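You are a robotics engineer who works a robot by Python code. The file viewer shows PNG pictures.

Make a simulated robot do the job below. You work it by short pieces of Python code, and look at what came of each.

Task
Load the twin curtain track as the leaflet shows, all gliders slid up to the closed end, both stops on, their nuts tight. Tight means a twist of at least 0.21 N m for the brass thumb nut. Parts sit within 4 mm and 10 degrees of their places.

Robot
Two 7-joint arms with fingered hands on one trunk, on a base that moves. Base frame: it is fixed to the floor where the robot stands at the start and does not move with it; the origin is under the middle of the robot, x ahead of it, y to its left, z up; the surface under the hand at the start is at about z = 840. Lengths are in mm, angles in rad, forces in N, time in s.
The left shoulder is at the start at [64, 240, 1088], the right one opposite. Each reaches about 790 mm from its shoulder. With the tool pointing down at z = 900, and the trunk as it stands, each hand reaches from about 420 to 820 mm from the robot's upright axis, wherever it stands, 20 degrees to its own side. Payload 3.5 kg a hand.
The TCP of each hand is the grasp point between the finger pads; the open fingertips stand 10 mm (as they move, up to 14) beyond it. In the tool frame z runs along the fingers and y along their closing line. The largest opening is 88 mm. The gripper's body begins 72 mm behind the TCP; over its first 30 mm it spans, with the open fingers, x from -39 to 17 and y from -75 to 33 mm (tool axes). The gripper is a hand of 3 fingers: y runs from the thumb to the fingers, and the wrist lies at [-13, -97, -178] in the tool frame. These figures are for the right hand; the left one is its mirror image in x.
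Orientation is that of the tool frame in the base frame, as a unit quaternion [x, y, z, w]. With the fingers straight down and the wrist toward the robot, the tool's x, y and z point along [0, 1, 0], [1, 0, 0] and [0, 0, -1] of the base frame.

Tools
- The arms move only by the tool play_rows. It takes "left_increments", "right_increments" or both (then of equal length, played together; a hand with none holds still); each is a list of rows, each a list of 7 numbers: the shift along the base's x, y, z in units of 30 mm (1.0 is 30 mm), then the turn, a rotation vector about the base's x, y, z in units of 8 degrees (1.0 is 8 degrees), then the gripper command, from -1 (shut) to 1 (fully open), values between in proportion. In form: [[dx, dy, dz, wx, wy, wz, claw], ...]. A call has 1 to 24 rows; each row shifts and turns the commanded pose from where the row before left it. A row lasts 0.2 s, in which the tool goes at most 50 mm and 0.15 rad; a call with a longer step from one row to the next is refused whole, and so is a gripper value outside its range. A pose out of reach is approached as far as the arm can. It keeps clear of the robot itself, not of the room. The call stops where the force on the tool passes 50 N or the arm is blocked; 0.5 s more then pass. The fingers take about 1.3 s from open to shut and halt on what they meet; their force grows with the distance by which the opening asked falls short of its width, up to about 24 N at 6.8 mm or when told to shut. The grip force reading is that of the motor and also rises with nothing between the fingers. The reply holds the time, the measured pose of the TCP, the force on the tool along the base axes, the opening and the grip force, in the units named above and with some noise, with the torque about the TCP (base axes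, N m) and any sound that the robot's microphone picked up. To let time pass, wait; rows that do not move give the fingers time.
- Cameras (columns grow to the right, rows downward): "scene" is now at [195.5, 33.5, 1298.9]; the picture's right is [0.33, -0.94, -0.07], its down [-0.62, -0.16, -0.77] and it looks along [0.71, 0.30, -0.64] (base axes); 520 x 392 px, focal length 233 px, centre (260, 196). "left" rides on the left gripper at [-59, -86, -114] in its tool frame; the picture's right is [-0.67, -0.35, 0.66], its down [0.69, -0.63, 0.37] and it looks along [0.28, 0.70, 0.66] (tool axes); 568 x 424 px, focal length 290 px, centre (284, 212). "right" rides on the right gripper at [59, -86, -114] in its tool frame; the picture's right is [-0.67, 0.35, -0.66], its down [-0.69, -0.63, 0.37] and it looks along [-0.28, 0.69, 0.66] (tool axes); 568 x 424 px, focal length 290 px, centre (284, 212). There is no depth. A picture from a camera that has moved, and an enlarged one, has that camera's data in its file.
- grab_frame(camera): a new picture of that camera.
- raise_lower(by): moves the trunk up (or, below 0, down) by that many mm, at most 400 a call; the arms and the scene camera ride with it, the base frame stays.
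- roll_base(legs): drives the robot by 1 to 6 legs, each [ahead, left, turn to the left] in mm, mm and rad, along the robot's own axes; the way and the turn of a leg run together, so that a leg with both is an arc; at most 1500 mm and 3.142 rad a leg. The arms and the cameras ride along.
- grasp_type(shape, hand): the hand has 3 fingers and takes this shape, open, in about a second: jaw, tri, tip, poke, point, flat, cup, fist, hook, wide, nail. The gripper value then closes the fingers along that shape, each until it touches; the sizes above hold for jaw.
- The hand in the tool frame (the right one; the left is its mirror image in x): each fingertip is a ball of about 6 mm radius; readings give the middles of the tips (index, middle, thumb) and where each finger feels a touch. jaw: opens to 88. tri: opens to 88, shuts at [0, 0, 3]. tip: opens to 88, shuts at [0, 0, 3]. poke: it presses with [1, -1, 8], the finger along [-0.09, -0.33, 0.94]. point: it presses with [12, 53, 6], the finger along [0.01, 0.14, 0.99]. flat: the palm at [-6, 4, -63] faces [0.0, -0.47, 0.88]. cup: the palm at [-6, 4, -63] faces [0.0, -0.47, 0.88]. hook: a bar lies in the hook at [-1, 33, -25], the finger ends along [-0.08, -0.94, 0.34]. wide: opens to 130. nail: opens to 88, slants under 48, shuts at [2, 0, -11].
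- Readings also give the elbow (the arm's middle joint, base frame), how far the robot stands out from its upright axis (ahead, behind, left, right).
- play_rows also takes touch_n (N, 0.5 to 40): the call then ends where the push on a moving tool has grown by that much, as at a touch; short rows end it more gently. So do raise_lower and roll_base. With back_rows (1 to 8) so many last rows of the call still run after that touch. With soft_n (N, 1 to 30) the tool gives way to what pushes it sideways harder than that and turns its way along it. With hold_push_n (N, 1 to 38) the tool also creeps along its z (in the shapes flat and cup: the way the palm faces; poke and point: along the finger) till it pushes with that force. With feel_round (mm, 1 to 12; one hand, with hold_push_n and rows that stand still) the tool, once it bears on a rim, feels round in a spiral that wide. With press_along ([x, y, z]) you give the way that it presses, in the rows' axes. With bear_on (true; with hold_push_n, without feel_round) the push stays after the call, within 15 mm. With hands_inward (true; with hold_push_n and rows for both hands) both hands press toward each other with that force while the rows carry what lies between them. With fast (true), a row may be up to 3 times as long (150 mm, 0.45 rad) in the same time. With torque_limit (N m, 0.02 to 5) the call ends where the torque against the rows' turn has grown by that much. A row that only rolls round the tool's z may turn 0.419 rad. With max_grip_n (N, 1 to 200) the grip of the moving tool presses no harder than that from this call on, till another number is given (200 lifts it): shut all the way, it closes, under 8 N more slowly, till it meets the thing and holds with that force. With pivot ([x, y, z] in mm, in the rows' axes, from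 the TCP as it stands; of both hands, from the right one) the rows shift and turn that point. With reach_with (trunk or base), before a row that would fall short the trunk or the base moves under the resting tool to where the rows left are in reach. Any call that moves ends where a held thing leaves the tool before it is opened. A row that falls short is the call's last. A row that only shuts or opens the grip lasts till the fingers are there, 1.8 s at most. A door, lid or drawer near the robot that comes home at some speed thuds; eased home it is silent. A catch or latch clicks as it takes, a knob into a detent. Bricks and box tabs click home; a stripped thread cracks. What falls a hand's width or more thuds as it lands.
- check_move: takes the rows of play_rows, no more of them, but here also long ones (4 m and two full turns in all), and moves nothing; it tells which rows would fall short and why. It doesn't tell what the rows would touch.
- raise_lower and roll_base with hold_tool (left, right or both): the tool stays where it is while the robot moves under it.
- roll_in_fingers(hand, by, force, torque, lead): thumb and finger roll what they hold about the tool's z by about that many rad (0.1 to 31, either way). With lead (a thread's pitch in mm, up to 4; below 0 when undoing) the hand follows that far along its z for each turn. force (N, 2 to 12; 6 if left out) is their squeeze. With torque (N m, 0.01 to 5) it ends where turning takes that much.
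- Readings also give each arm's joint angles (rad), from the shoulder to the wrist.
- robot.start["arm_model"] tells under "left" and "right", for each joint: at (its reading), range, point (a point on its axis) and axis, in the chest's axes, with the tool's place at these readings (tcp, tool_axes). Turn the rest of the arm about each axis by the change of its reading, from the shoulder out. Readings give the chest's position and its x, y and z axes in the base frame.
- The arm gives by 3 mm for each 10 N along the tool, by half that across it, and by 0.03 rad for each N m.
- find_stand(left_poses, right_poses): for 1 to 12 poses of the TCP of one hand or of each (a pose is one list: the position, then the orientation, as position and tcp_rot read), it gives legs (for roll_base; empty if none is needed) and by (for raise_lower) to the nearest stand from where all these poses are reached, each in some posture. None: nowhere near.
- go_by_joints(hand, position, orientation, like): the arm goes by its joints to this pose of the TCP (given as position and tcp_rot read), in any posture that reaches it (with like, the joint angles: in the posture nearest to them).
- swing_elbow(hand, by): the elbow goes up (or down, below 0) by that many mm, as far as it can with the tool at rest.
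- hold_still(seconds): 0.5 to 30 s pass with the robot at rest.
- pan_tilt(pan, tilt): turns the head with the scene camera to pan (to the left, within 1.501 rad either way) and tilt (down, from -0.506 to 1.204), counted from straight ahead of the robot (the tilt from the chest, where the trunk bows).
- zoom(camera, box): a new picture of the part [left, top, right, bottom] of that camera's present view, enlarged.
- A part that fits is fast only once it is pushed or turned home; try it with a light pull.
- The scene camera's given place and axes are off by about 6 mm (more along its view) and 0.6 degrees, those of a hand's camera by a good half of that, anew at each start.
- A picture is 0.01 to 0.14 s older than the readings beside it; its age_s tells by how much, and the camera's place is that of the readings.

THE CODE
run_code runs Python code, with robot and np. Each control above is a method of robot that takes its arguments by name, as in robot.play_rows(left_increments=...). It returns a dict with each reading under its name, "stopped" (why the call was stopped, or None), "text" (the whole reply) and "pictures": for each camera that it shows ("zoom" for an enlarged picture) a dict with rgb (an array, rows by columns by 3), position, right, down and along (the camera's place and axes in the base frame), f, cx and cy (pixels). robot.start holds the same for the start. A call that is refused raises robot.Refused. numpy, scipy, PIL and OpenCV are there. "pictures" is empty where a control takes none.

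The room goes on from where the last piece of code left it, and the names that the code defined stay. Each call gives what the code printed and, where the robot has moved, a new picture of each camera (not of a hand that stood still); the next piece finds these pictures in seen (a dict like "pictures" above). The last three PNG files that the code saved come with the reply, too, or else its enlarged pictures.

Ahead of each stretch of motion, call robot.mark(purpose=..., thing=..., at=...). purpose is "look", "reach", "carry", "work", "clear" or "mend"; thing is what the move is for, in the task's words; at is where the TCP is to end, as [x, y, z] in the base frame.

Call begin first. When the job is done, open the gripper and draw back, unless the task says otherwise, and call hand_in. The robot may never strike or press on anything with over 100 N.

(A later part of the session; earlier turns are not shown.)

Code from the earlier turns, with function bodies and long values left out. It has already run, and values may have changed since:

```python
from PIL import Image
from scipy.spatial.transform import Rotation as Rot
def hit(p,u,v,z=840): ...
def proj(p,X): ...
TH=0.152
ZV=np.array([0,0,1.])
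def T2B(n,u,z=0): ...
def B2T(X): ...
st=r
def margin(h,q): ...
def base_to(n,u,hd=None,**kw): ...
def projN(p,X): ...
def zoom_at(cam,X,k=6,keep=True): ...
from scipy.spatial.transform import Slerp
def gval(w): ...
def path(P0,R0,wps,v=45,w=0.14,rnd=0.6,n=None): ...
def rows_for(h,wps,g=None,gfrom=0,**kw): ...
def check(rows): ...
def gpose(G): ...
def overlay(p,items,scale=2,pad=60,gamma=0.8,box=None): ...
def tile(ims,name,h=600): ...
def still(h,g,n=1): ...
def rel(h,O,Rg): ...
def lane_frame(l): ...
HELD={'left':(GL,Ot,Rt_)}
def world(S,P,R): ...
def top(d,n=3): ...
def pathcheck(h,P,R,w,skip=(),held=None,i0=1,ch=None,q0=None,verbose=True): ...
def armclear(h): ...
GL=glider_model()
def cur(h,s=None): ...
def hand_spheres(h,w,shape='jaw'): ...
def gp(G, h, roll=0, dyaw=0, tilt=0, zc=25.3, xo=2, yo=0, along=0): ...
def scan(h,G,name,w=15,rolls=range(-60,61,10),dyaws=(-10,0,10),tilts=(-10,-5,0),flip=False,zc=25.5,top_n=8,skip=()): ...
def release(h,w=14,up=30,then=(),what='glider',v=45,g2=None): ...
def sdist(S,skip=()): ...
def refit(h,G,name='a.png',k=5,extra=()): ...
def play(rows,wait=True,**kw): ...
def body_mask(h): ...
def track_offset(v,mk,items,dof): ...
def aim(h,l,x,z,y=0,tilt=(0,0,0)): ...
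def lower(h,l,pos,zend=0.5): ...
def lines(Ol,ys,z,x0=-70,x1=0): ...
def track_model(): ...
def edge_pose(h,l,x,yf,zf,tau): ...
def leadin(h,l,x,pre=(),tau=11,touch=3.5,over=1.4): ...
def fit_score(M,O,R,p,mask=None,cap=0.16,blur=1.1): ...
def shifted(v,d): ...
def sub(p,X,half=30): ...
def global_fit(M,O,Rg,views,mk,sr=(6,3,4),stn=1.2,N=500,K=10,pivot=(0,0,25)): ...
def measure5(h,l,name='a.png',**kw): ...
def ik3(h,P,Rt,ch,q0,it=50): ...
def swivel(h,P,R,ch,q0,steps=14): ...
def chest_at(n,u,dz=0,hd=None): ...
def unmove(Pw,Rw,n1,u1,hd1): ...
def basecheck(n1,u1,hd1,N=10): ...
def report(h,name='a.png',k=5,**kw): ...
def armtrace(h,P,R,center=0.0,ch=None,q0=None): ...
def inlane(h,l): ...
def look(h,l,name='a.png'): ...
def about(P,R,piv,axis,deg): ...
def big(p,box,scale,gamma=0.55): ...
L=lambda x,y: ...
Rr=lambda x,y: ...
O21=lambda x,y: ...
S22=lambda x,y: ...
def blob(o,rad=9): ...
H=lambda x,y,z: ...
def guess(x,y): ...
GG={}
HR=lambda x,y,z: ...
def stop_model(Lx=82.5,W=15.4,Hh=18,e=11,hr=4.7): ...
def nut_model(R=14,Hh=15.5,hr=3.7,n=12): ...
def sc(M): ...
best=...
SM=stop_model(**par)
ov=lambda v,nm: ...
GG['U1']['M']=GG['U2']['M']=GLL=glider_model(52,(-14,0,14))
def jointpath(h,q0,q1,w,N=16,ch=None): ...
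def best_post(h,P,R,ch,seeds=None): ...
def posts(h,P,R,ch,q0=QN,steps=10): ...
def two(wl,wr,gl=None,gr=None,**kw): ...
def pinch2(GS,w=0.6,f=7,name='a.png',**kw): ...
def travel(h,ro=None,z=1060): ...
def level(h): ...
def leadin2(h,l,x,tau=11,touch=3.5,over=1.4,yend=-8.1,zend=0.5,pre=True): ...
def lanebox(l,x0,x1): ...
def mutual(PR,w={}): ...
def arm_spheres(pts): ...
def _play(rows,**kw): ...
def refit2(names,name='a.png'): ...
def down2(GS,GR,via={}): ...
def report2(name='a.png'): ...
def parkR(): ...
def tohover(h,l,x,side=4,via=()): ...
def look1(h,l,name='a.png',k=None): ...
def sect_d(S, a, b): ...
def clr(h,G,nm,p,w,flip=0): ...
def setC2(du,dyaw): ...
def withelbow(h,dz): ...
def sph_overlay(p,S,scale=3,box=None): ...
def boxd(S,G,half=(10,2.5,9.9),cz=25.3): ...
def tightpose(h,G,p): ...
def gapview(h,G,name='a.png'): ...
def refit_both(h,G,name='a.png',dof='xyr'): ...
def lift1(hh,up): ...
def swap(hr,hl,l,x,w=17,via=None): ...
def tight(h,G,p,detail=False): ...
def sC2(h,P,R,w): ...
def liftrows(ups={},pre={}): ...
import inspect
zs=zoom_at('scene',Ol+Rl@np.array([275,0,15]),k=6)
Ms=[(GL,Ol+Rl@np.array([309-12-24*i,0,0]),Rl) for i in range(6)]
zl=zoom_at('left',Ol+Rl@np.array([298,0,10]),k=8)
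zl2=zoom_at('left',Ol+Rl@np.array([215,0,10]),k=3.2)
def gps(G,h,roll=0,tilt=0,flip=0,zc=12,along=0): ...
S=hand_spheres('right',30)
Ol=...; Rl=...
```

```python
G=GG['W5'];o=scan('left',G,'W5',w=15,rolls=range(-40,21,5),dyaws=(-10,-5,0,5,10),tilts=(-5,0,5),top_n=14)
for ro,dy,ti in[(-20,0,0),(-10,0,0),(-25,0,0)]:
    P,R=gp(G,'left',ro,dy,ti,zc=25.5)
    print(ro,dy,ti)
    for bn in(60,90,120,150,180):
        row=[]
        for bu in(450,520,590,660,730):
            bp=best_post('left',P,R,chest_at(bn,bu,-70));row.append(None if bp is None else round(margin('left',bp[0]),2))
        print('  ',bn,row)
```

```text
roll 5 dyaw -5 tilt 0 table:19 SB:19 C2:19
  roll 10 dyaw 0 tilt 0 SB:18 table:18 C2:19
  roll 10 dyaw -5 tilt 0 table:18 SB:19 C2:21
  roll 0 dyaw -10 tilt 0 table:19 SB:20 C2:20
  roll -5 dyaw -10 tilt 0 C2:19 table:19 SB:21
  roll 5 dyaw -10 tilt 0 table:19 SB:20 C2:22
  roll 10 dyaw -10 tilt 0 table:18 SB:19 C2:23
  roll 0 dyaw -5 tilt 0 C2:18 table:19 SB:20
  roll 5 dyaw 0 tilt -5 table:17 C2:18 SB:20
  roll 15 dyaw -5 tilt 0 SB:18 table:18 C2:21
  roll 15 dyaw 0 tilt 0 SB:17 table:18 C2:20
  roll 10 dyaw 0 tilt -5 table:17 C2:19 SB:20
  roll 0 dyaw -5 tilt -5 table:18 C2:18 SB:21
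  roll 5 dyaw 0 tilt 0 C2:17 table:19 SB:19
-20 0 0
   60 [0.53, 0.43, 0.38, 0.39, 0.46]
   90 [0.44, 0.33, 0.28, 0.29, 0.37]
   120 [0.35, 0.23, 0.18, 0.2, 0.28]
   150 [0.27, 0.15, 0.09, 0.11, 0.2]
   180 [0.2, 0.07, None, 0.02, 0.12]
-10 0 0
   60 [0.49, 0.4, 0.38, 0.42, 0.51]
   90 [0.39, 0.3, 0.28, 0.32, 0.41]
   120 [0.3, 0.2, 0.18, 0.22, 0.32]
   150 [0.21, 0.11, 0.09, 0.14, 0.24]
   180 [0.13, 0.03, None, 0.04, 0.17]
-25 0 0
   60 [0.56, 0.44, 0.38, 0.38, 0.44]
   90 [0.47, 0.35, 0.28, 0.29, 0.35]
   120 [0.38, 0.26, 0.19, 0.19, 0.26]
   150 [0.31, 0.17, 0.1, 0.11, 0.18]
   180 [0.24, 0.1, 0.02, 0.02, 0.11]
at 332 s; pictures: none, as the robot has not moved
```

```python
h='right';BS=(200,655,TH)
Pg,Rg=gps(GG['SA'],'right',-10,0,1,zc=12)
print(B2T(Pg))
Pu,Ru=unmove(Pg+T2B(-75,-20,205),Rg,*BS);print(B2T(Pu))
P0,R0=cur(h)
Rm=Slerp([0,1],Rot.from_matrix([R0,Ru]))(0.25).as_matrix()
rows,P,R=release(h,w=14,up=32,then=[(P0+T2B(10,-5,110),Rm),(Pu,Ru)],g2=gval(30))
q=pathcheck(h,P[1:],R[1:],20,i0=4);print(check({h:rows})[:400]);print(q.round(2))
armtrace(h,P[1:],R[1:])
Pl,Rl_=cur('left');mutual({'right':(P,R),'left':(np.repeat(Pl[None],len(P),0),Rot.from_matrix([Rl_]*len(P)))})
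ch=chest_at(*BS[:2],-70)
P2,R2=path(Pg+T2B(-75,-20,205),Rg,[(Pg+35*ZV,Rg),(Pg,Rg)])
armtrace(h,P2,R2,ch=ch,q0=q)
```

```text
[825.95 580.83 855.61]
[ 621.05   10.35 1060.61]
16 rows | hand gB:43@4 gF:59@4 trackB:67@4 leaflet:67@4 prop:74@4 | arm sidewall:135@10 leaflet_top:152@16 | held  | margin 0.48 ik err 0.0
every row is in reach
right fingertips at the last pose, as now bent (base frame): [[608.0, 109.0, 1056.0], [621.0, 114.0, 1058.0], [617.0, 100.0, 1058.0]]
[ 1.43  0.86 -1.01  1.39  2.34 -1.45 -0.58]
1 [564.  37. 895.] [ 1.31  0.76 -1.45  1.95  0.99 -1.59  2.18] 0.1 gF:134 trackF:156 elb [ 399. -255. 1133.]
2 [564.  37. 912.] [ 1.34  0.78 -1.44  1.98  1.04 -1.62  2.18] 0.0 gF:150 trackF:172 elb [ 400. -256. 1143.]
3 [566.  36. 933.] [ 1.37  0.82 -1.42  2.01  1.06 -1.56  2.08] 0.0 gF:170 sidewall:180 elb [ 398. -265. 1159.]
4 [569.  34. 956.] [ 1.41  0.88 -1.4   2.03  1.09 -1.44  1.89] 0.0 sidewall:168 gF:192 elb [ 394. -277. 1176.]
5 [572.  33. 980.] [ 1.45  0.94 -1.38  2.04  1.13 -1.33  1.69] 0.0 sidewall:158 gF:214 elb [ 389. -287. 1194.]
6 [575.  31. 998.] [ 1.48  0.99 -1.36  2.03  1.18 -1.21  1.47] 0.0 sidewall:149 gF:231 elb [ 383. -296. 1206.]
7 [ 580.   29. 1005.] [ 1.49  1.02 -1.36  1.99  1.24 -1.09  1.24] 0.0 sidewall:143 leaflet:231 elb [ 379. -302. 1212.]
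8 [ 585.   27. 1011.] [ 1.5   1.04 -1.36  1.95  1.32 -0.99  1.  ] 0.0 sidewall:139 leaflet:223 elb [ 376. -306. 1217.]
9 [ 590.   24. 1018.] [ 1.52  1.05 -1.36  1.9   1.45 -0.9   0.73] 0.0 sidewall:137 leaflet:215 elb [ 374. -308. 1223.]
10 [ 595.   22. 1025.] [ 1.53  1.06 -1.36  1.85  1.62 -0.86  0.45] 0.0 sidewall:137 leaflet_top:205 elb [ 373. -308. 1227.]
11 [ 599.   20. 1031.] [ 1.53  1.05 -1.34  1.78  1.8  -0.87  0.17] 0.0 sidewall:139 leaflet_top:194 elb [ 374. -306. 1227.]
12 [ 604.   18. 1038.] [ 1.52  1.03 -1.3   1.71  1.98 -0.92 -0.08] 0.1 sidewall:142 leaflet_top:183 elb [ 377. -303. 1225.]
13 [ 609.   16. 1044.] [ 1.52  1.01 -1.26  1.62  2.13 -1.02 -0.29] 0.1 sidewall:148 leaflet_top:173 elb [ 381. -297. 1221.]
14 [ 614.   14. 1051.] [ 1.51  0.97 -1.22  1.54  2.26 -1.13 -0.46] 0.0 sidewall:156 leaflet_top:163 elb [ 387. -289. 1218.]
15 [ 619.   11. 1057.] [ 1.52  0.93 -1.19  1.44  2.37 -1.26 -0.6 ] 0.0 leaflet_top:155 leaflet:159 elb [ 393. -279. 1216.]
16 [ 621.   10. 1061.] [ 1.53  0.91 -1.18  1.39  2.42 -1.33 -0.66] 0.0 leaflet_top:152 leaflet:156 elb [ 396. -273. 1216.]
between hands [202, 202, 200, 195, 193, 192, 194, 202, 216, 228, 229, 231, 232, 234, 236, 239, 240, 240]
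1 [ 760.  563. 1040.] [ 1.4   0.85 -1.01  1.39  2.31 -1.42 -0.6 ] 0.0 jigplate:165 wall:170 elb [ 536.  282. 1178.]
2 [ 778.  568. 1000.] [ 1.36  0.77 -1.02  1.27  2.26 -1.39 -0.7 ] 0.0 jigplate:141 post1:148 elb [ 542.  298. 1156.]
3 [795. 573. 960.] [ 1.32  0.67 -1.02  1.12  2.22 -1.37 -0.81] 0.0 jigplate:116 post1:117 elb [ 547.  320. 1135.]
4 [813. 577. 919.] [ 1.3   0.56 -1.01  0.92  2.21 -1.36 -0.95] 0.1 post1:87 jigplate:95 elb [ 552.  350. 1117.]
5 [825. 581. 878.] [ 1.29  0.43 -1.    0.68  2.2  -1.35 -1.11] 0.0 post1:58 jigplate:80 elb [ 554.  384. 1101.]
6 [826. 581. 856.] [ 1.27  0.38 -0.99  0.58  2.2  -1.33 -1.19] 0.0 post1:43 post0:72 elb [ 552.  398. 1093.]
at 332 s; pictures: scene
```

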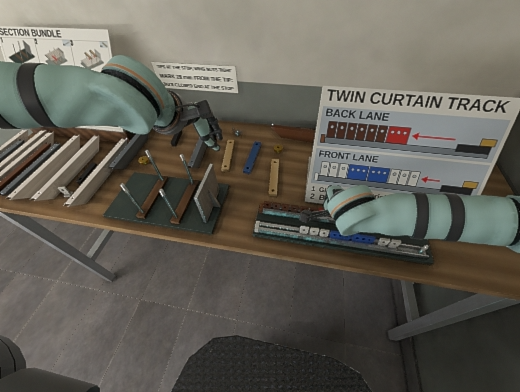

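```python
robot.mark(purpose='clear',thing='red glider',at=[float(v) for v in Pu])
r=play({h:rows});HELD['right']=None
lanebox('B',113,309)
print(r['stopped']);basecheck(*BS)
Ol,Rl=lane_frame('B')
zs=zoom_at('scene',Ol+Rl@np.array([200,20,15]),k=4)
Ms=[(GL,Ol+Rl@np.array([309-12-24*i,0,0]),Rl) for i in range(6)]+[(GLL,Ol+Rl@np.array([139,0,0]),Rl)]
tile([overlay(zs,[],scale=2,box=[0,0,520,392]),overlay(zs,Ms,scale=2,box=[0,0,520,392])],'a.png',700)
```

```text
right T [ 622.56   10.46 1059.8 ] yaw/pitch/roll [97.68  0.04 -9.96] w 29.0 gf 0.0 F [-0.45  0.37 -0.3 ] q [ 1.5   0.91 -1.13  1.41  2.4  -1.36 -0.64] elb [ 393.73 -272.15 1210.7 ]
  off aim [ 1.55  2.75 -0.12]
None
left during base move: post1:86 post3:86 jigplate:103 post0:119
right during base move: leaflet:68 prop:89 leaflet_top:95 post1:115
at 337 s; pictures: scene, right, a.png
```

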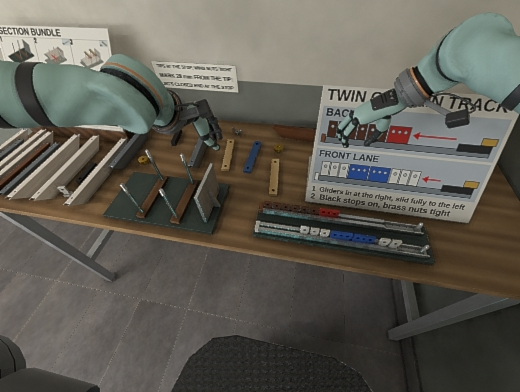

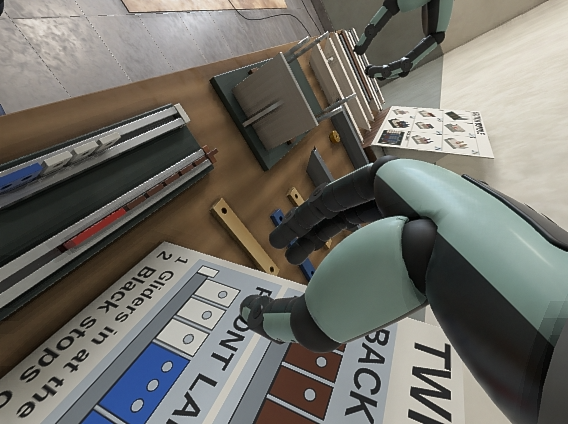

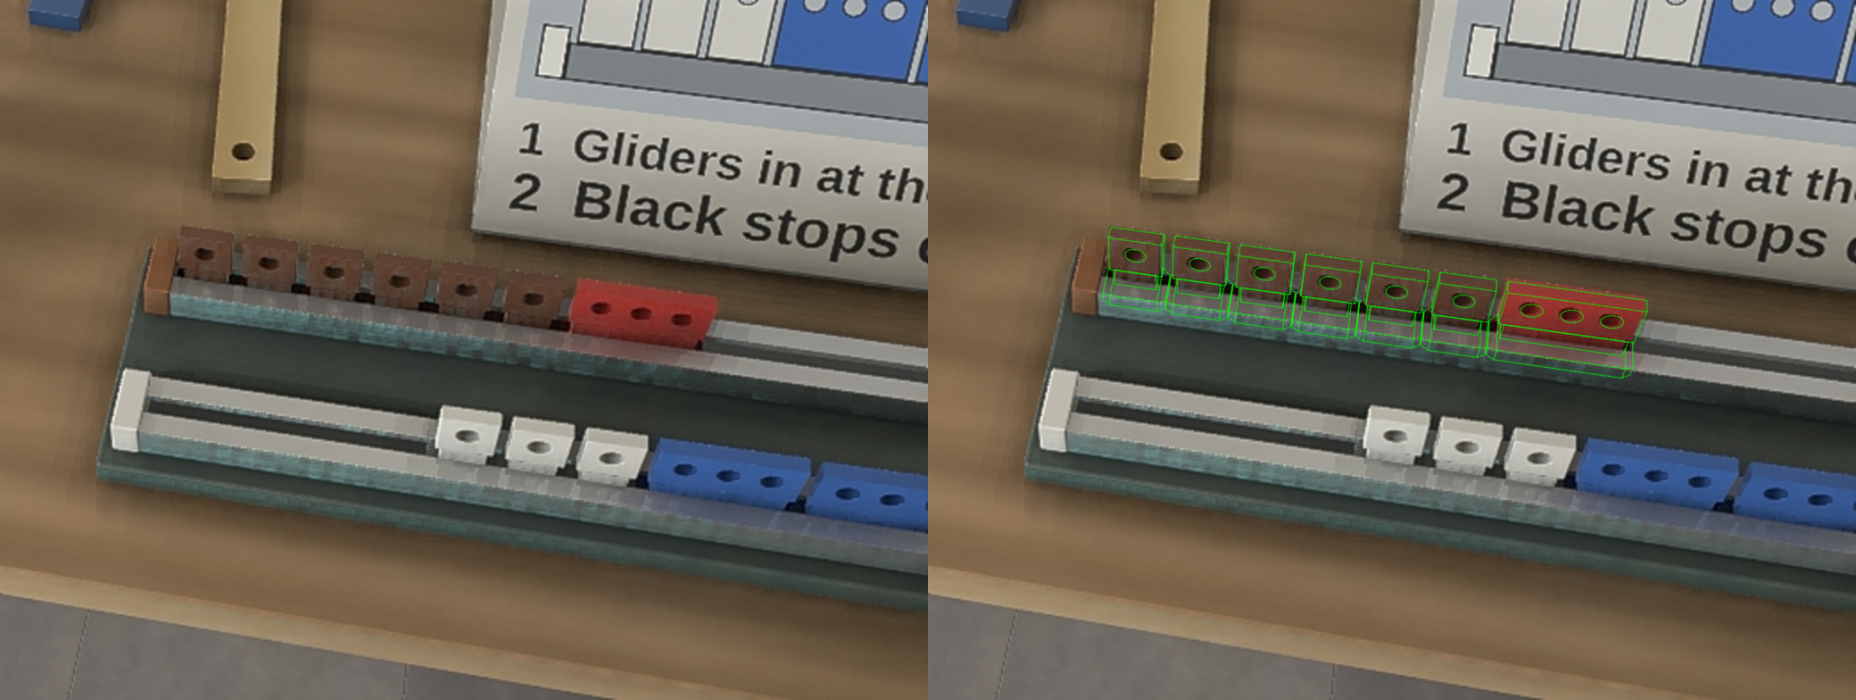

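```python
zst=zoom_at('scene',Ol+Rl@np.array([-70,30,20]),k=6)
robot.mark(purpose='reach',thing='black stop',at=[float(v) for v in Pg])
r=base_to(*BS)
print(r['stopped'])
zs=zoom_at('scene',GG['SA']['c']+8*ZV,k=6);zr=zoom_at('right',GG['SA']['c']+8*ZV,k=4)
Ms=[(SM,*gpose(GG['SA']))]
tile([overlay(zst,[],scale=2,box=[0,0,520,392]),overlay(zs,Ms,scale=2,box=[0,0,520,392]),overlay(zr,Ms,scale=2,box=[0,0,568,424])],'a.png',500)
```

```text
base [196.8  656.67] 0.154 out [602.0, 260.0, 547.0, 451.0]
None
at 341 s; pictures: scene, right, left, a.png
```

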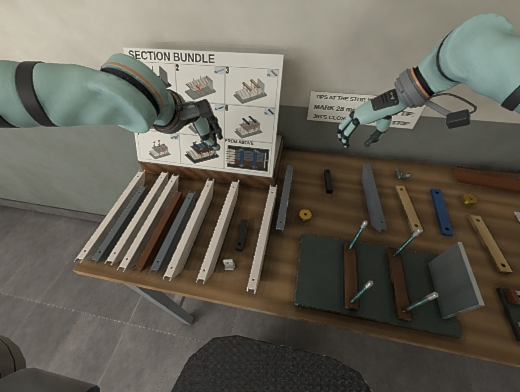

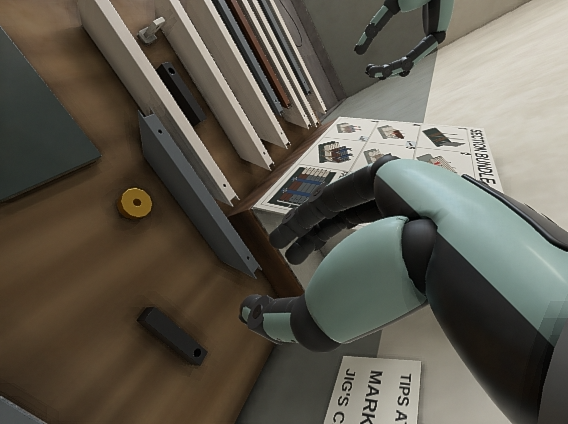

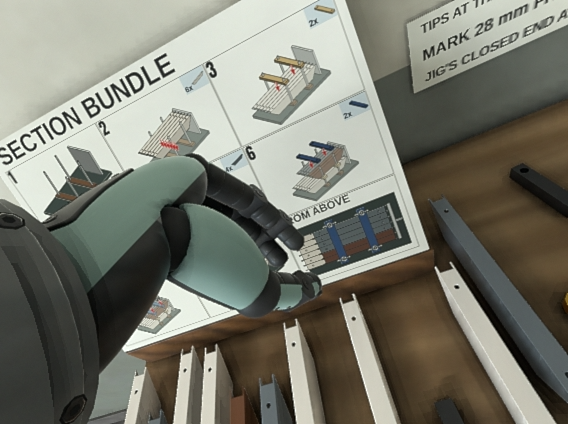

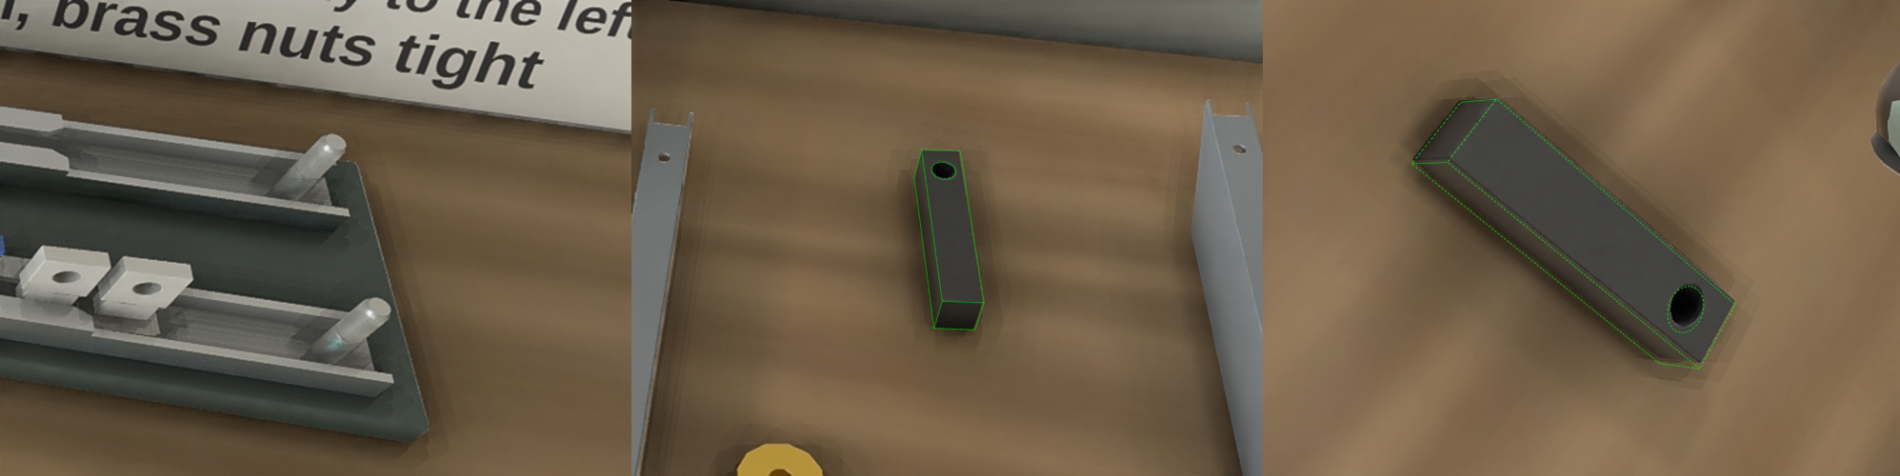

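```python
zr=zoom_at('right',GG['SA']['c']+8*ZV,k=5.5);zn=zoom_at('right',GG['N2']['c']+8*ZV,k=8);zn2=zoom_at('scene',GG['N2']['c']+8*ZV,k=12);zn3=zoom_at('left',GG['N2']['c']+8*ZV,k=8)
def gam(im,g=0.6):return (255*(im/255.)**g).astype(np.uint8)
tile([gam(overlay(zr,[],scale=2,box=[0,0,568,424])),overlay(zn,[],scale=2,box=[0,0,568,424])],'a.png',700)
tile([overlay(zn2,[],scale=2,box=[0,0,520,392]),overlay(zn3,[],scale=2,box=[0,0,zn3['rgb'].shape[1],zn3['rgb'].shape[0]])],'b.png',600)
```

```text
at 341 s; pictures: a.png, b.png
```

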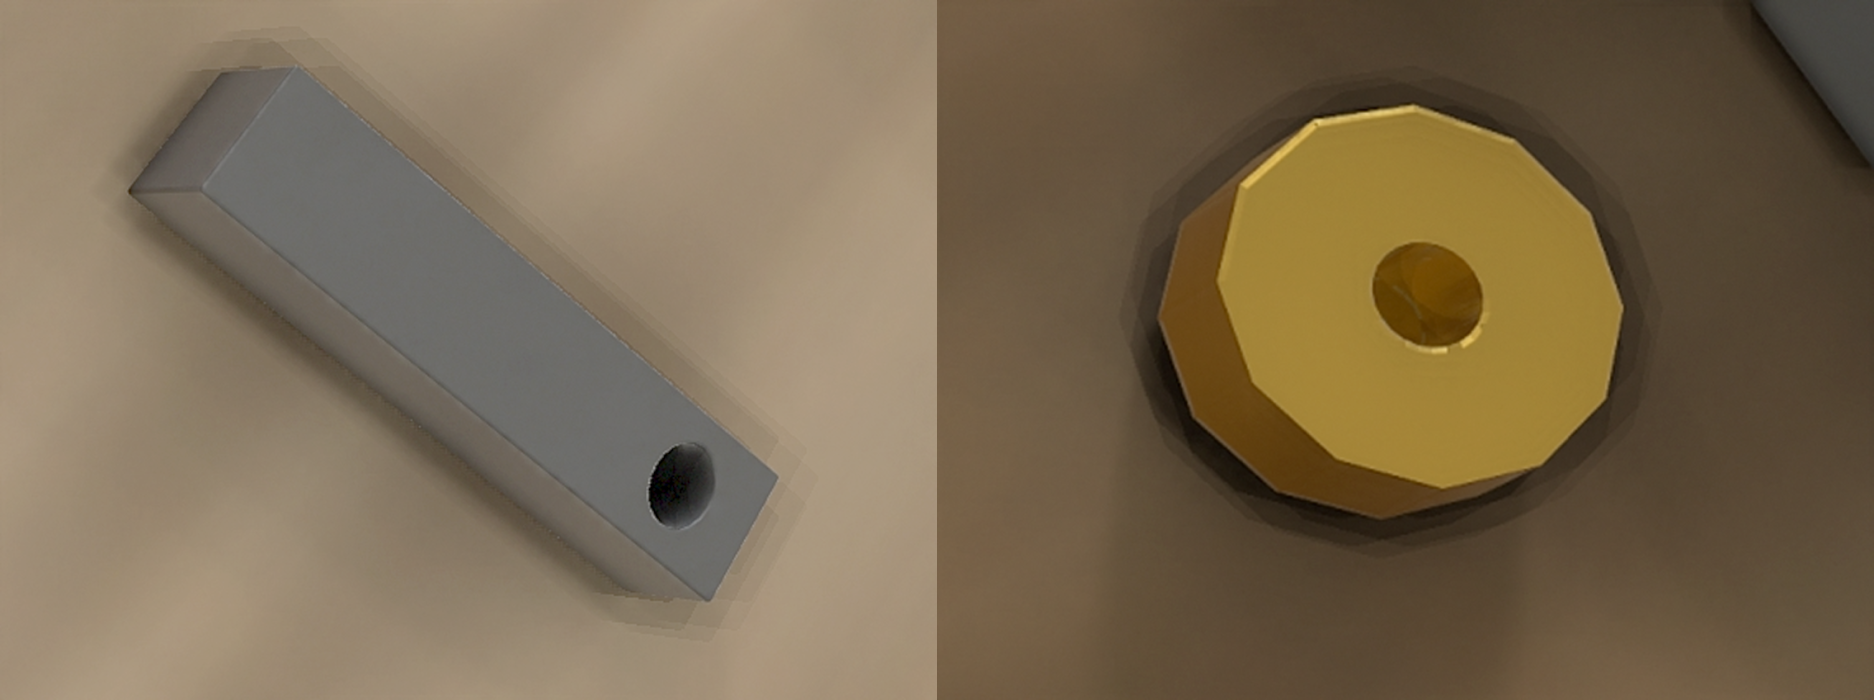

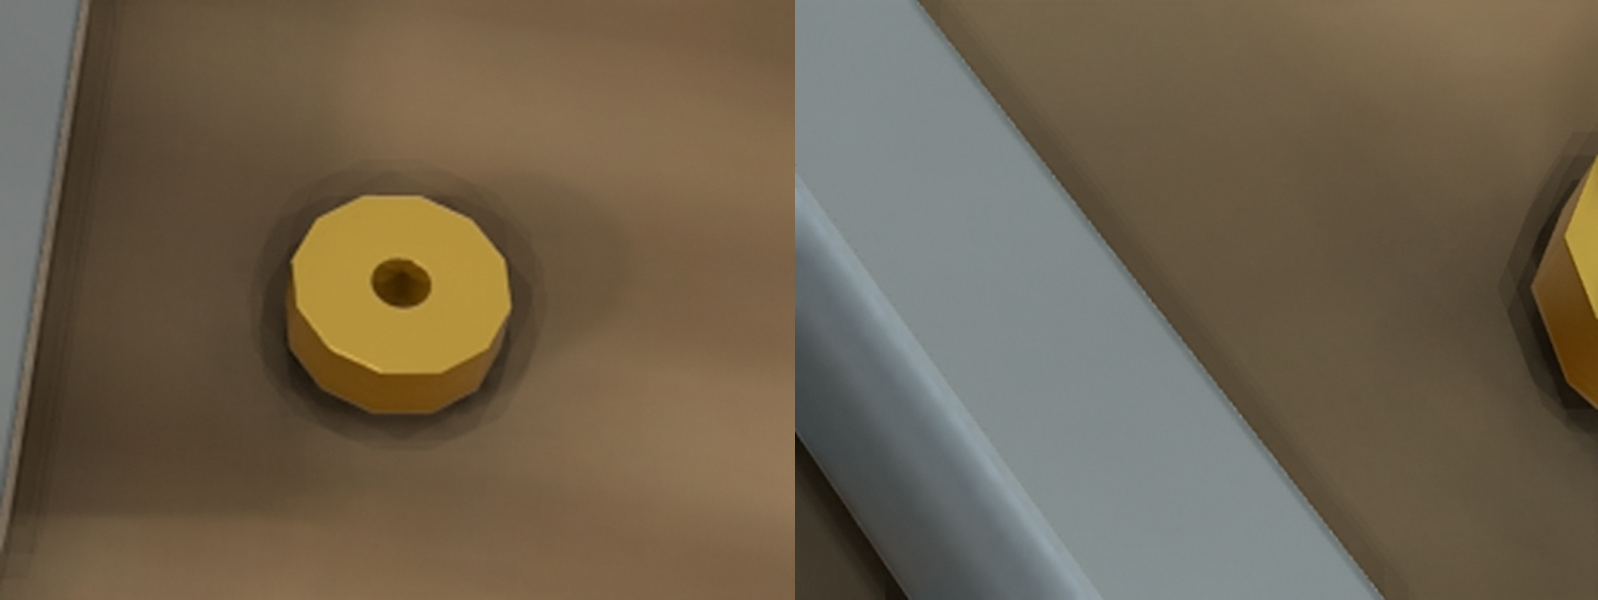

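```python
from scipy.optimize import least_squares
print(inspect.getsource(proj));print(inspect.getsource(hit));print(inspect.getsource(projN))
ta=(np.array([(1414,105),(1514,141),(1590,213),(1622,307),(1606,400),(1541,465),(1444,488),(1337,458),(1253,383),(1219,281),(1241,184),(1316,120)])-[937,0])/(700/424)
ba=(np.array([(1182,227),(1159,317),(1193,416),(1277,491),(1382,519)])-[937,0])/(700/424)
tb=np.array([(362,196),(420,196),(472,219),(505,259),(511,306),(490,349),(443,373),(383,374),(330,350),(297,309),(292,263),(317,220)])/(600/392)
bb=np.array([(288,347),(322,390),(373,414),(431,413),(479,388)])/(600/392)
def nv(x,z):
    a=x[2]+np.arange(12)*np.pi/6;return np.c_[x[0]+x[3]*np.cos(a),x[1]+x[3]*np.sin(a),np.full(12,z)]
def res(x):
    o=[]
    for p,t_,b_ in((zn,ta,ba),(zn2,tb,bb)):
        for pts,z in((t_,x[4]),(b_,x[5])):
            uv=projN(p,nv(x,z));uv=np.asarray(uv)[:,:2];d=pts[:,None]-uv[None];j=np.linalg.norm(d,axis=2).argmin(1);o+=list(d[np.arange(len(pts)),j].ravel())
    return np.array(o)
best=min([least_squares(res,[*GG['N2']['c'][:2],a,16.5,856,843]) for a in np.arange(4)*np.pi/24],key=lambda s:s.cost)
print(best.x.round(2),best.cost,B2T([*best.x[:2],0]),np.degrees(best.x[2]-TH)%30)
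```

```text
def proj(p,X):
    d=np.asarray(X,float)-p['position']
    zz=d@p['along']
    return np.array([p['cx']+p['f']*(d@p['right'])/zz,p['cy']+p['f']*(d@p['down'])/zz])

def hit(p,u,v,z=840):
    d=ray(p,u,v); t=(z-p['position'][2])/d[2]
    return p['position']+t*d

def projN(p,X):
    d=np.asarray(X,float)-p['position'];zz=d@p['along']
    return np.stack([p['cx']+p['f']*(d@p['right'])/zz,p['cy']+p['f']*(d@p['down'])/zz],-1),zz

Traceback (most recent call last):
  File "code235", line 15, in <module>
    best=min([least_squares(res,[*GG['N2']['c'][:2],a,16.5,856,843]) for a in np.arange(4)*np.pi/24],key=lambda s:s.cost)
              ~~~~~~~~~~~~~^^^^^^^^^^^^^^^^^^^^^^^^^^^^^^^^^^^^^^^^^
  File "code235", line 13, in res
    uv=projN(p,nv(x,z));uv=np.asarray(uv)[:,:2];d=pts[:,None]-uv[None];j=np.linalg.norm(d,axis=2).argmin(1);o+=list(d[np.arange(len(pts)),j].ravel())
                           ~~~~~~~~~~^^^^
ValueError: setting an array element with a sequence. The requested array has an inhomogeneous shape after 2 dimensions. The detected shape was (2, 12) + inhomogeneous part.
at 341 s; pictures: none, as the robot has not moved
```

```python
def res(x):
    o=[]
    for p,t_,b_ in((zn,ta,ba),(zn2,tb,bb)):
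        for pts,z in((t_,x[4]),(b_,x[5])):
            uv=projN(p,nv(x,z))[0];d=pts[:,None]-uv[None];j=np.linalg.norm(d,axis=2).argmin(1);o+=list(d[np.arange(len(pts)),j].ravel())
    return np.array(o)
best=min([least_squares(res,[*GG['N2']['c'][:2],a,16.5,856,843]) for a in np.arange(4)*np.pi/24],key=lambda s:s.cost)
print(best.x.round(2),best.cost,B2T([*best.x[:2],0]),np.degrees(best.x[2]-TH)%30)
print(res(best.x).reshape(-1,2).round(1).tolist())
for z in(856,):
    a=hit(zn,(1373-937)/1.651,294/1.651,z);b=hit(zn,(1484-937)/1.651,294/1.651,z);print(np.linalg.norm(a-b))
    a=hit(zn2,371/1.5306,283/1.5306,z);b=hit(zn2,431/1.5306,283/1.5306,z);print(np.linalg.norm(a-b))
```

```text
[586.16 731.36   0.07  16.07 859.58 848.61] 161.09507907573825 [690.14 634.17   0.  ] 25.462546191563266
[[2.7, -0.2], [2.3, 1.0], [2.4, 0.4], [1.4, 0.8], [1.8, 1.9], [1.3, 0.9], [1.5, 0.5], [0.8, -0.3], [0.9, -0.2], [2.6, -0.8], [2.6, -0.9], [4.2, -0.7], [2.5, 1.9], [1.9, -1.1], [0.7, -1.0], [1.3, 0.0], [1.4, 0.4], [1.3, 2.7], [2.4, 2.5], [2.5, 2.4], [1.9, 2.0], [1.5, 1.8], [2.9, 2.8], [3.0, 2.7], [1.7, 3.6], [1.6, 4.0], [1.7, 4.4], [1.5, 5.3], [2.1, 3.4], [1.2, 2.3], [2.1, 3.3], [1.4, 3.1], [1.9, 2.2], [2.9, 1.5]]
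9.001101188156154
8.788094225151333
at 341 s; pictures: none, as the robot has not moved
```

```python
h='right'
Pg,Rg=gps(GG['SA'],'right',-10,0,1,zc=12)
rows,P,R=rows_for(h,[(Pg+T2B(-8,0,80),Rg,45),(Pg+35*ZV,Rg,25)])
pathcheck(h,P,R,29);print(check({h:rows})[:300])
ex=rows_for(h,[(Pg+T2B(-8,0,80),Rg,45),(Pg-2*ZV,Rg,25)])[0];print(check({h:ex})[:300])
```

```text
7 rows | hand SA:25@7 table:40@7 GL:71@7 GR:71@7 wall:105@7 | arm post1:60@7 post0:82@7 | held  | margin 0.48 ik err 0.0
every row is in reach
right fingertips at the last pose, as now bent (base frame): [[719.0, 721.0, 886.0], [732.0, 725.0, 889.0], [735.0, 682.0, 889.0]]
every row is in reach
right fingertips at the last pose, as now bent (base frame): [[718.0, 721.0, 849.0], [731.0, 725.0, 852.0], [734.0, 682.0, 852.0]]
at 341 s; pictures: scene
```

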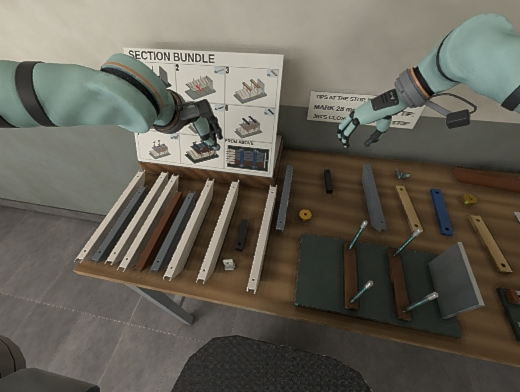

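```python
robot.mark(purpose='reach',thing='black stop',at=[float(v) for v in Pg])
r=play({h:rows})
GS=refit2({h:'SA'})
print(st['trunk travel left (down, up)'],st['chest position'])
```

```text
right T [827.28 583.46 891.1 ] yaw/pitch/roll [ 97.44   0.15 -10.06] w 29.0 gf 0.1 F [-0.51 -0.02 -0.1 ] q [ 1.34  0.43 -1.07  0.64  2.29 -1.34 -1.13] elb [ 550.47  391.16 1116.1 ]
  off aim [ 1.31  1.78 -0.17]
refit [104, 104, 103, 103, 103] [828.37 579.24 841.  ] -82.4 moved [-0.15 -1.12  0.  ]
arm post1:71 post0:92 jigplate:96 | hand SA:25 table:40 GL:69 GR:73
[-261.0, 193.0] [100.0, 679.5, 1185.0]
at 343 s; pictures: scene, right, a.png
```

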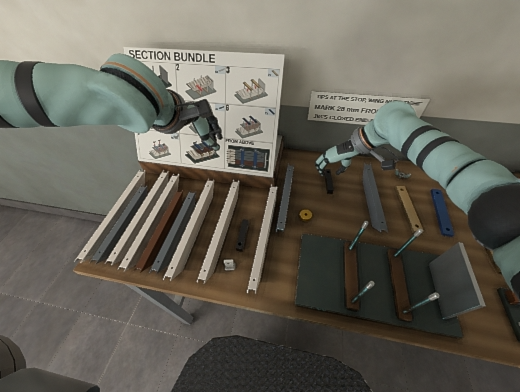

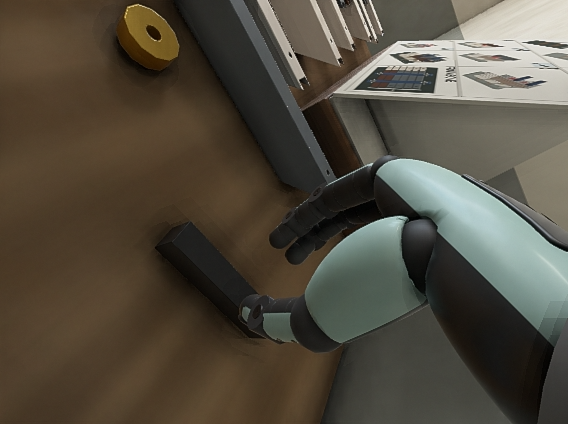

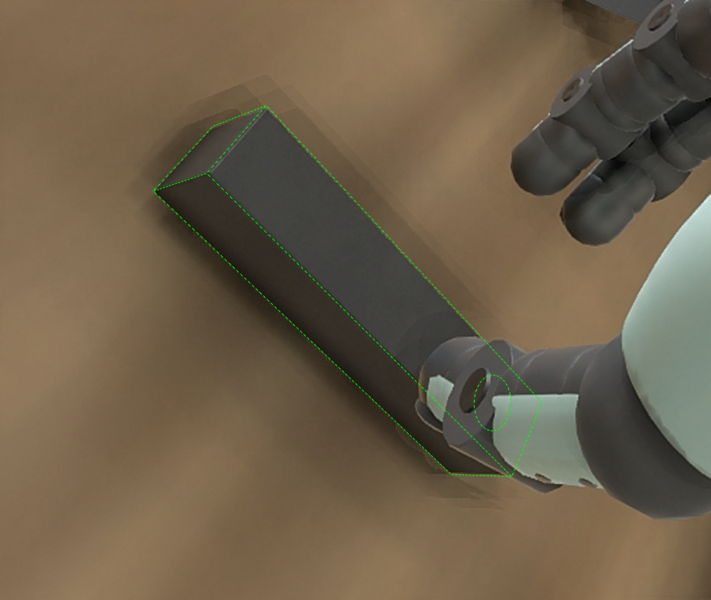

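```python
zn4=zoom_at('right',GG['N2']['c']+8*ZV,k=6)
Image.fromarray(overlay(zn4,[],scale=2,box=[0,0,568,424])).save('b.png')
G=GS[h];Pg,Rg=gps(G,h,-10,0,1,zc=12.5,along=8);print(B2T(Pg), 'hole at',B2T(G['c']+gpose(G)[1]@SM.hole))
rows=down2(GS,{h:(Pg,Rg)})
```

```text
[817.87 578.65 856.11] hole at [858.11 583.19 841.  ]
5 rows | hand table:5@5 SA:7@5 GR:62@5 GL:65@5 N2:90@5 | arm post1:35@5 post0:63@5 | held  | margin 0.54 ik err 0.0
tips at grasp [[15.0, -21.7, 10.1], [1.2, -21.9, 13.4], [11.1, 20.4, 13.3]]
every row is in reach
right fingertips at the last pose, as now bent (base frame): [[710.0, 716.0, 852.0], [723.0, 719.0
at 343 s; pictures: scene, b.png
```

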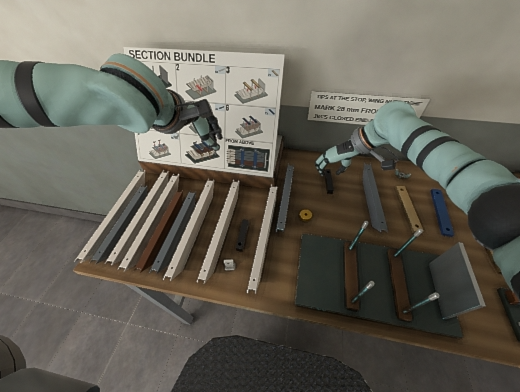

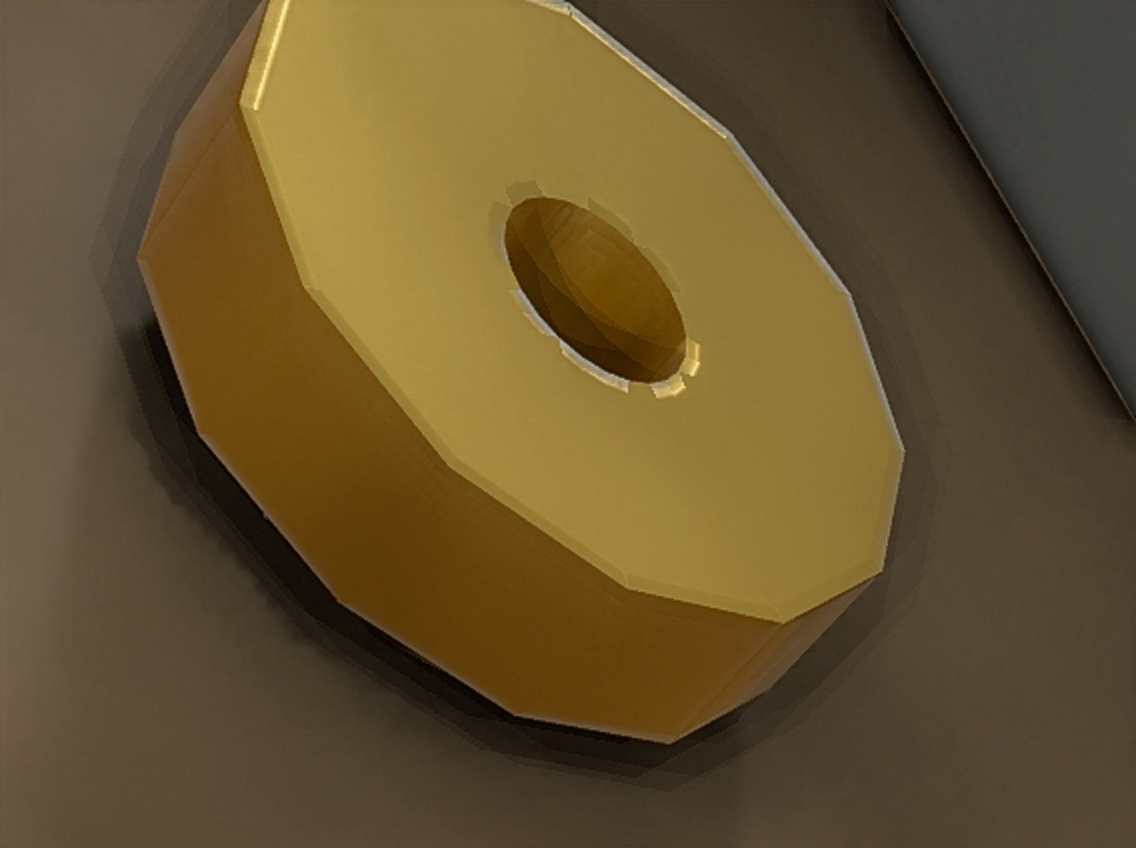

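```python
Pg,Rg=gps(G,h,-10,0,1,zc=12.5,along=-8);print(B2T(Pg))
rows=down2(GS,{h:(Pg,Rg)})
txt=check(rows)
if 'every row' in txt:
    r=play(rows,touch_n=3);print(r['stopped']);armclear(h)
    GS[h]=refit(h,GS[h],'a.png',k=2.4)
tc=np.array([(248,106),(309,289),(450,465),(627,586),(782,621),(882,571),(904,451),(850,294),(726,135),(570,6)])/2
bc=np.array([(176,133),(140,260),(199,433),(339,602),(515,714),(671,743),(768,690)])/2
def res(x):
    o=[]
    for p,t_,b_ in((zn,ta,ba),(zn4,tc,bc)):
        for pts,z in((t_,x[4]),(b_,x[5])):
            uv=projN(p,nv(x,z))[0];d=pts[:,None]-uv[None];j=np.linalg.norm(d,axis=2).argmin(1);o+=list(d[np.arange(len(pts)),j].ravel())
    return np.array(o)
best=min([least_squares(res,[*GG['N2']['c'][:2],a,16.5,856,843]) for a in np.arange(4)*np.pi/24],key=lambda s:s.cost)
print(best.x.round(2),best.cost,B2T([*best.x[:2],0]),np.degrees(best.x[2]-TH)%30)
```

```text
[833.73 580.76 856.11]
5 rows | hand table:5@5 SA:6@4 GR:63@5 GL:63@5 wall:97@5 | arm post1:61@2 post3:79@5 | held  | margin 0.21 ik err 16.9
tips at grasp [[-1.0, -21.7, 10.1], [-14.8, -21.9, 13.4], [-4.9, 20.4, 13.3]]
every row is in reach
right fingertips at the last pose, as now bent (base frame): [[725.0, 720.0, 852.0], [738.0, 724.0
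right T [831.4  581.92 855.7 ] yaw/pitch/roll [ 97.46  -0.04 -10.32] w 29.0 gf 0.1 F [-0.27  0.85  0.2 ] q [ 1.37  0.23 -0.95  0.21  2.27 -1.41 -1.36] elb [ 545.77  448.94 1116.2 ]
  off aim [-1.25 -0.2  -1.25]
None
arm post1:56 post3:88 post0:89 | hand table:4 SA:7 GR:62 GL:63
refit [60, 60, 60, 60, 59] [827.43 578.23 841.  ] -82.5 moved [-0.94 -1.01  0.  ]
[586.23 731.66   0.06  16.15 859.32 848.14] 38.408894576567754 [690.26 634.46   0.  ] 24.91936113558806
at 345 s; pictures: scene, right, a.png
```

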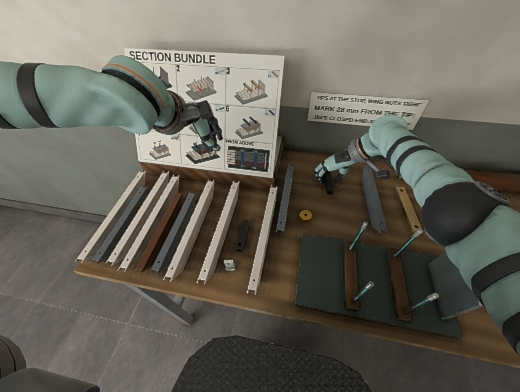

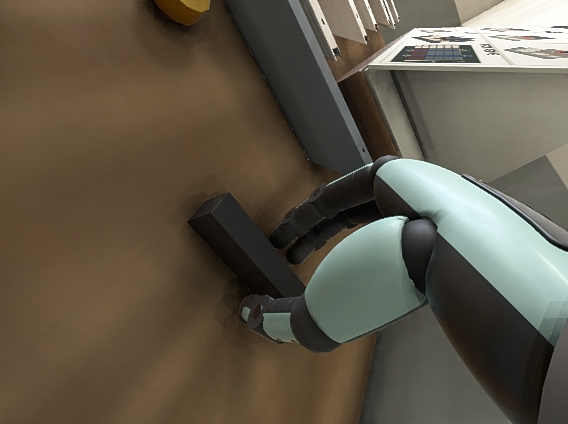

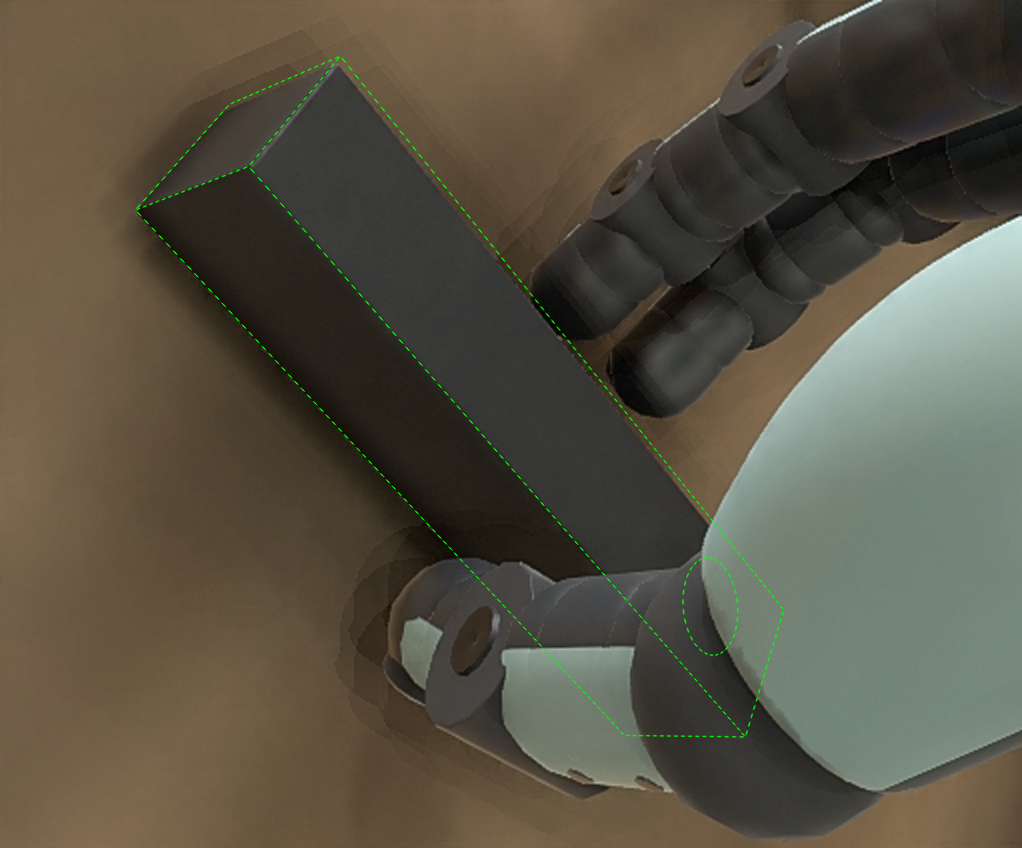

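```python
G=GS[h];Ot,Rt_=rel(h,*gpose(G));print('tips before',((np.array(st[h+'_fingertips'])-Ot)@Rt_).round(1).tolist())
r=play({h:still(h,gval(8))},max_grip_n=8)
print(st[h+'_fingertips'],st.get(h+'_touch'))
G2=refit(h,G,'a.png',k=2.4)
```

```text
tips before [[-0.9, -22.6, 8.8], [-14.7, -22.7, 12.2], [-4.7, 19.6, 12.0]]
right T [831.02 582.08 856.2 ] yaw/pitch/roll [97.69 -0.07 -9.98] w 11.4 gf 8.0 F [-0.17  0.23 -0.7 ] q [ 1.37  0.24 -0.95  0.22  2.28 -1.41 -1.36] elb [ 545.77  448.94 1116.2 ]
  off aim [-2.08  1.19  1.59]
[[4.6, 12.4, 3.0], [-8.8, 12.6, 3.1], [0.0, -12.1, 2.6]] [[4.7, 7.6, 3.3], [-9.7, 6.9, 2.4], [0.0, -7.4, 2.9]]
refit [67, 67, 1, -10, -22] [825.99 580.24 841.  ] -83.0 moved [-1.44  2.    0.  ]
at 346 s; pictures: scene, right, a.png
```

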